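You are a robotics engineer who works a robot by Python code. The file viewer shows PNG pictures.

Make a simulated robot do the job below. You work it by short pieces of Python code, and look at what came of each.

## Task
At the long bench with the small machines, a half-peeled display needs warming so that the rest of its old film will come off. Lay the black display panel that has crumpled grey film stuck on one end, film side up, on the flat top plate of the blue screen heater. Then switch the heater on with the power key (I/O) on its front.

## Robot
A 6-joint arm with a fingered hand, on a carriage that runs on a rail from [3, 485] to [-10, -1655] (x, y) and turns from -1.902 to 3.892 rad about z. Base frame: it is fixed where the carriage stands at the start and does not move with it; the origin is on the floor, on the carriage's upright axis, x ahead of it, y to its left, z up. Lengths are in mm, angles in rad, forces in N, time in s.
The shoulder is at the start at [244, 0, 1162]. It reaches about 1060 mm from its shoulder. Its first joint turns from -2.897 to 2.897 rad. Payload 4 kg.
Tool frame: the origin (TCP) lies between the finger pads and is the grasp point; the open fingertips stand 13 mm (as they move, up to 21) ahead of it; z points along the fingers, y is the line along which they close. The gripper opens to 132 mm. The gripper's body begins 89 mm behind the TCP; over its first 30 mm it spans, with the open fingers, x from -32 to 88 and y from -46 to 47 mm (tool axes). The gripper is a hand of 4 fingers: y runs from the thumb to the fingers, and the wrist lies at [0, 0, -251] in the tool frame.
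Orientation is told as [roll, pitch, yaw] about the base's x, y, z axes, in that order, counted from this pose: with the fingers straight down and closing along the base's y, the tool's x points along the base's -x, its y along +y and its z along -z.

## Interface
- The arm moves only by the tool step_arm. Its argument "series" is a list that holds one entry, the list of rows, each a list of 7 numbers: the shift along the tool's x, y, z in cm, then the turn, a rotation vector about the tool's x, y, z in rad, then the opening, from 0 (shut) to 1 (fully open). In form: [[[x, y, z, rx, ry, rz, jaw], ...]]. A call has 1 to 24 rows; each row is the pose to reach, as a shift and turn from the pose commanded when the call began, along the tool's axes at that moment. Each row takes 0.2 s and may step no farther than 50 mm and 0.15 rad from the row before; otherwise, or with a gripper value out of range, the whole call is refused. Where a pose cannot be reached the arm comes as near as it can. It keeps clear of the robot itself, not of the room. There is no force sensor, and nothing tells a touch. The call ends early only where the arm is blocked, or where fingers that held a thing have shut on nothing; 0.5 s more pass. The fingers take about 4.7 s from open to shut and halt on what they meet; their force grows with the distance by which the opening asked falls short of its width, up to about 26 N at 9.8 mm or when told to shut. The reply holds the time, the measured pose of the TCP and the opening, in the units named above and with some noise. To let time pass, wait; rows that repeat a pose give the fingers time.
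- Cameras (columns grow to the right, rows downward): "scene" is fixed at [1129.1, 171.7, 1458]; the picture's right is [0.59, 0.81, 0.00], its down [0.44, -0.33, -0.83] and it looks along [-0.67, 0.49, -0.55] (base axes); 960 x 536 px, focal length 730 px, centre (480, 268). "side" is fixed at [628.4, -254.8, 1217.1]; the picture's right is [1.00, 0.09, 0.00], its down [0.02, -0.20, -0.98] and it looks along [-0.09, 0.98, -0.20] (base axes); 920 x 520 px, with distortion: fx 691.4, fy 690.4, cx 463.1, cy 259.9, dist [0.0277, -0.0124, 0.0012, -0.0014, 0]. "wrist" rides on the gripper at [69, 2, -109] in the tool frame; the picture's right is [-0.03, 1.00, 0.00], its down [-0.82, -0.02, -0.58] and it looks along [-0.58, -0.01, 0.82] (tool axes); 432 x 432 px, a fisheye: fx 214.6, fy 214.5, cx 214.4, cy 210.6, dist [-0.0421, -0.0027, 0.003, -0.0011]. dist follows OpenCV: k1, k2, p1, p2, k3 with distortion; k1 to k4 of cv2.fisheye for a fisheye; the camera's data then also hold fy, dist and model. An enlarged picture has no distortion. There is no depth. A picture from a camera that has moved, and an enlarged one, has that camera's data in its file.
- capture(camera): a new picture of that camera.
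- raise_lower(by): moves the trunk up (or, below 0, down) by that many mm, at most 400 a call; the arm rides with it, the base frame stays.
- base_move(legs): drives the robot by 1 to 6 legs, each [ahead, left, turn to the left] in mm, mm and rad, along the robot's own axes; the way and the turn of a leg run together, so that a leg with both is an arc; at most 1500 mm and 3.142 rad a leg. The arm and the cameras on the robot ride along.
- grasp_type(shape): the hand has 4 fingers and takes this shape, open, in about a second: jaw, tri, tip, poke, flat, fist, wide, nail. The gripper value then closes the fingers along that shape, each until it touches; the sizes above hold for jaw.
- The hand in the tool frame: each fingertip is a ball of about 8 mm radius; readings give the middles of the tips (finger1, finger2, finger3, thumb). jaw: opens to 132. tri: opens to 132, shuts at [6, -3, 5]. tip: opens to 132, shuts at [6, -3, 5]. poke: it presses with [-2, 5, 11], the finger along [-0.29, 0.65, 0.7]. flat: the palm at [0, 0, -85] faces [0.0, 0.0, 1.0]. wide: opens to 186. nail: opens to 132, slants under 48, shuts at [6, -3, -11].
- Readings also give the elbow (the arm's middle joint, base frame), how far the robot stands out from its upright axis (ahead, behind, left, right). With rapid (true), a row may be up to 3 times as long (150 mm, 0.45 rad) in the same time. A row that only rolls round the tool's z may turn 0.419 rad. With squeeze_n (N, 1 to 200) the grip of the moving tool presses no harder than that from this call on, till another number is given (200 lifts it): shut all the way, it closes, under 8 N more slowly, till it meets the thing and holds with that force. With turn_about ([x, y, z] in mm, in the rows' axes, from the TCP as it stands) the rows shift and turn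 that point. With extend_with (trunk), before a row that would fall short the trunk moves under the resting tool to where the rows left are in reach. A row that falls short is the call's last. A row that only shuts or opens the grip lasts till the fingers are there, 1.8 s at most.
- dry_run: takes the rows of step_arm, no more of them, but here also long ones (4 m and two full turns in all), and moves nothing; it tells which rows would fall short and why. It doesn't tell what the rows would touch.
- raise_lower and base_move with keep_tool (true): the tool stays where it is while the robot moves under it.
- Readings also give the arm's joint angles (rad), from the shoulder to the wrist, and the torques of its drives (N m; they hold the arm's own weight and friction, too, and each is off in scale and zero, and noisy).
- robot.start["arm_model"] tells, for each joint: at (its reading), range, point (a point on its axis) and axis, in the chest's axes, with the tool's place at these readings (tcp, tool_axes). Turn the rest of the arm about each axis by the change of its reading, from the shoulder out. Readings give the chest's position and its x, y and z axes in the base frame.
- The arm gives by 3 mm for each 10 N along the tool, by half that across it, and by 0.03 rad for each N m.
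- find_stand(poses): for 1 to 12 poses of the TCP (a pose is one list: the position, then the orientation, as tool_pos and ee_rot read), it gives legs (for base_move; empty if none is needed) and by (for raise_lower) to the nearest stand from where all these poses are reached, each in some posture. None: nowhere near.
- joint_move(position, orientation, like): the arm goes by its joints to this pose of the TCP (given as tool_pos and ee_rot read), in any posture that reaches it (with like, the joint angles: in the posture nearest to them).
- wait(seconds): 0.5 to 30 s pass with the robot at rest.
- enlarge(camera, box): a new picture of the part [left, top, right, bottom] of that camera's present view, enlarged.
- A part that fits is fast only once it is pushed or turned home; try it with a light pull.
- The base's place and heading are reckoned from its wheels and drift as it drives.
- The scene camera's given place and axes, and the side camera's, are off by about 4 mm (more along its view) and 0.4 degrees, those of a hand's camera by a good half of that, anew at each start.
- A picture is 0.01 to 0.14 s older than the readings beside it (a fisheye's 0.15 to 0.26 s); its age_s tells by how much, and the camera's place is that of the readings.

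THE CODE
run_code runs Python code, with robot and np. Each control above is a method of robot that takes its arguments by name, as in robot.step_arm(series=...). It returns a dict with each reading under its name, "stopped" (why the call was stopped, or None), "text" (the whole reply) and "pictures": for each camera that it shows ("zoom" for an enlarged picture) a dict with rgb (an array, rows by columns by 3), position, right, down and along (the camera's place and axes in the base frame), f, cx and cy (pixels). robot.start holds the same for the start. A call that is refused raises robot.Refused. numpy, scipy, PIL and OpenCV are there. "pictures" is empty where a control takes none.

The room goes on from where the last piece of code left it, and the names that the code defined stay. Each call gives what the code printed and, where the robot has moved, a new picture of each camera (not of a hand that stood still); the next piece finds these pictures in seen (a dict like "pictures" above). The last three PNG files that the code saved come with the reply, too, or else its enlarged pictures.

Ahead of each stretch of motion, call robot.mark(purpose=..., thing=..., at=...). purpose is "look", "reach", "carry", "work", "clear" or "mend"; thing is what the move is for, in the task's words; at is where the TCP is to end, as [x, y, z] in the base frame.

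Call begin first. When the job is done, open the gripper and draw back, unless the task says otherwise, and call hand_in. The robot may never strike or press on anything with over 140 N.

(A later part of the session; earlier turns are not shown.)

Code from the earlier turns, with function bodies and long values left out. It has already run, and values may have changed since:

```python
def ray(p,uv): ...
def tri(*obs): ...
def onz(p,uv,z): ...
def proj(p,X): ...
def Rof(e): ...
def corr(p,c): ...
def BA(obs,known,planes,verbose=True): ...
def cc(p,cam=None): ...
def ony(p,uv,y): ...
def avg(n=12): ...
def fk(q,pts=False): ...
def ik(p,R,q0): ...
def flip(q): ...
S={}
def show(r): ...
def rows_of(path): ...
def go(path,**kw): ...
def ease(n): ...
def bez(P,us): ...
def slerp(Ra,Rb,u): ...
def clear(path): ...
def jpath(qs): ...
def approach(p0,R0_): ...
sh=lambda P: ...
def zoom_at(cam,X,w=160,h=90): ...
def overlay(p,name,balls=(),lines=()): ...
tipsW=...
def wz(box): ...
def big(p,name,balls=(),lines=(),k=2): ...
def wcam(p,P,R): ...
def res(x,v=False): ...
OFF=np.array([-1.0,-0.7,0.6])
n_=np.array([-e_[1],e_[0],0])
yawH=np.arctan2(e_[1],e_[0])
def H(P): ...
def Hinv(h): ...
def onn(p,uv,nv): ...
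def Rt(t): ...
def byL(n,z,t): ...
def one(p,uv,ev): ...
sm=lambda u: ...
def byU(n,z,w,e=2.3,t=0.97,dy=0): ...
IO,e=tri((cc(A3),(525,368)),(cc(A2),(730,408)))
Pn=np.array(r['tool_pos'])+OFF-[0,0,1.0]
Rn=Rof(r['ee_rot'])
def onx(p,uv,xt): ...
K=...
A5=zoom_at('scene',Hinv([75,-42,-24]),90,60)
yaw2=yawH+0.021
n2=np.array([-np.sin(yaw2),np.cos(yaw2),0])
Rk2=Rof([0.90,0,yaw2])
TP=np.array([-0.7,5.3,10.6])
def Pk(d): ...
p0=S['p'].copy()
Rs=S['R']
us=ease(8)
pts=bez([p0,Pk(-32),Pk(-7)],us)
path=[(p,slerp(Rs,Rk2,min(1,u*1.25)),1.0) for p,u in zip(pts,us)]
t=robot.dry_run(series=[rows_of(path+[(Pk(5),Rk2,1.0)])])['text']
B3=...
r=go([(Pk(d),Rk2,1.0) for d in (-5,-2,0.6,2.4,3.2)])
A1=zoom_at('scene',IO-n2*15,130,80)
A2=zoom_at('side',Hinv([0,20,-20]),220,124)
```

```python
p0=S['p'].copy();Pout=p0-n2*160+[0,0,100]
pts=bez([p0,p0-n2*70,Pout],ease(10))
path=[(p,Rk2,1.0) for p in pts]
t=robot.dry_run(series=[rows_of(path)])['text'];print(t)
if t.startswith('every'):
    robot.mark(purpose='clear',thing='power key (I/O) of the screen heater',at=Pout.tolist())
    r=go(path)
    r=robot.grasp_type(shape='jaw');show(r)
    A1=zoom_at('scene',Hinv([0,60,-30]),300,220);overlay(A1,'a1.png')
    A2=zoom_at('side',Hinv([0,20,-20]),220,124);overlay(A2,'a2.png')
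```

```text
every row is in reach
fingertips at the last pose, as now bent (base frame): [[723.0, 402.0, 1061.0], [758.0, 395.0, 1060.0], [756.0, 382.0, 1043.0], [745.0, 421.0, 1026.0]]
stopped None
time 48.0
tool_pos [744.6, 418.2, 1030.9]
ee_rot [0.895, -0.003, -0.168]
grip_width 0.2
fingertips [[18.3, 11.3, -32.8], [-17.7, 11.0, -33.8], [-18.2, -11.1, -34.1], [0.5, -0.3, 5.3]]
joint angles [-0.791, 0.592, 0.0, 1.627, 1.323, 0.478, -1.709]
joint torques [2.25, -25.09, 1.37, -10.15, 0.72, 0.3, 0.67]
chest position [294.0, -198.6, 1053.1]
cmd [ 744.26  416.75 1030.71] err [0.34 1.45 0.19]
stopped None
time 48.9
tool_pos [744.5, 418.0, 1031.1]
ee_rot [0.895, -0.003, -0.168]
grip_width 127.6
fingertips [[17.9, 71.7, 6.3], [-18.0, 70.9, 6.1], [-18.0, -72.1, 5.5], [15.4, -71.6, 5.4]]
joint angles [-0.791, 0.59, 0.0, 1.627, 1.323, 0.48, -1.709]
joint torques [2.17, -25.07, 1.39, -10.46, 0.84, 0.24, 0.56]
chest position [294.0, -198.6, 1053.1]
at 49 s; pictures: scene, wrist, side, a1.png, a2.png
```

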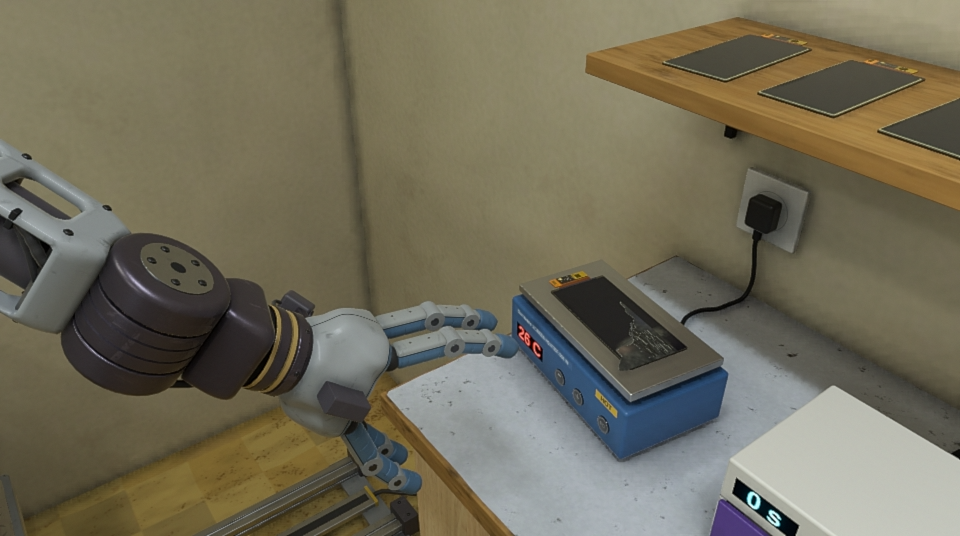

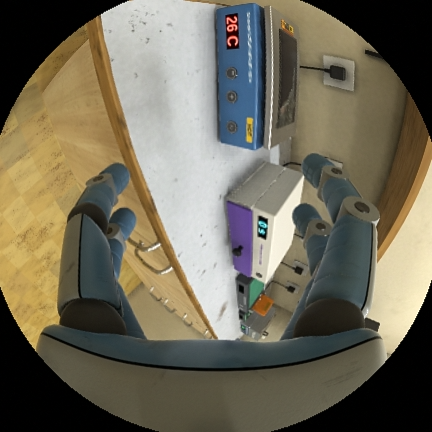

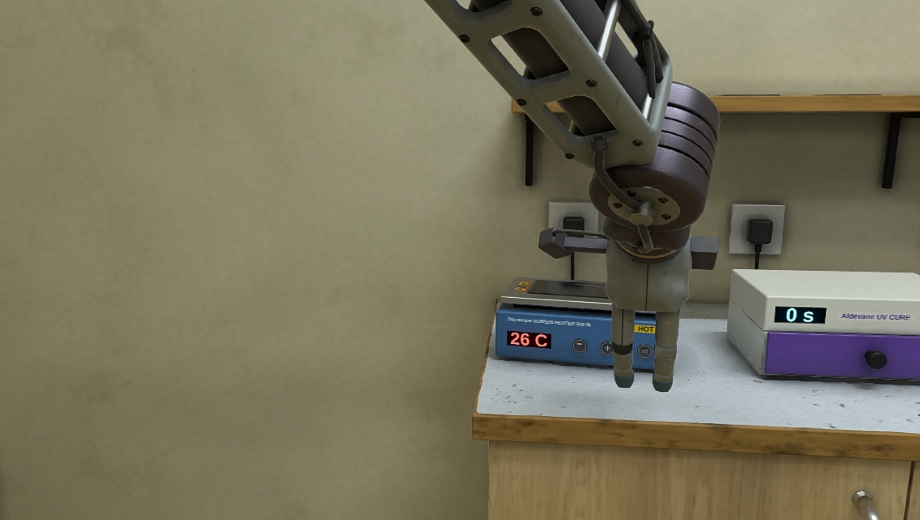

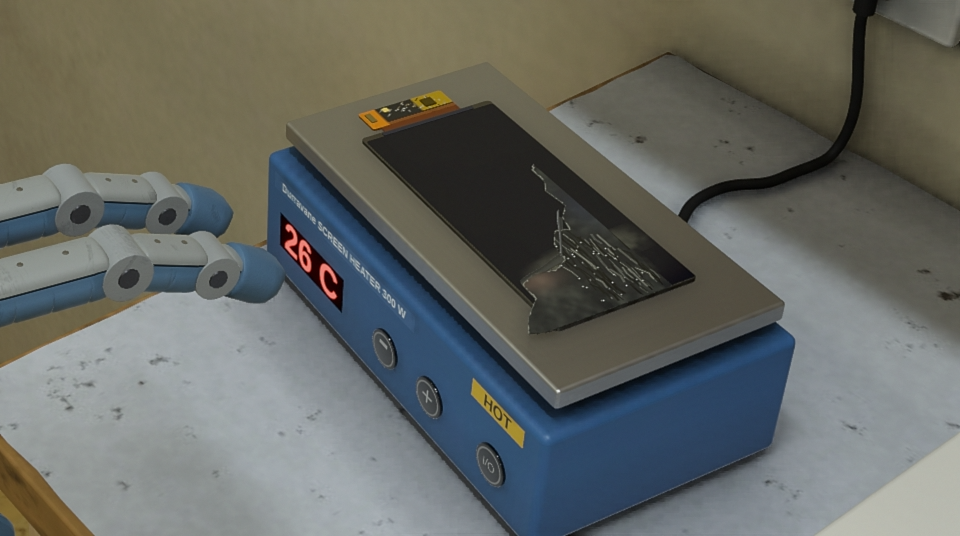

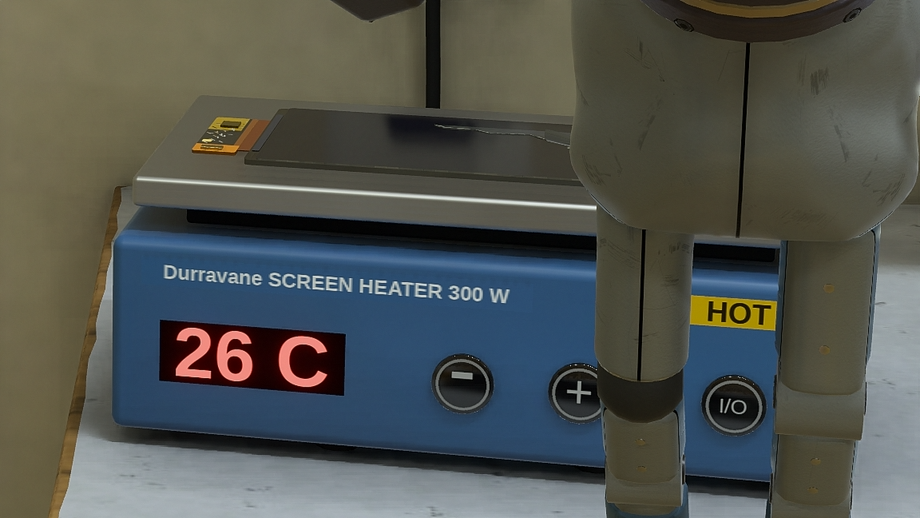

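Request:
hand_in()

```text
Handed in.
```

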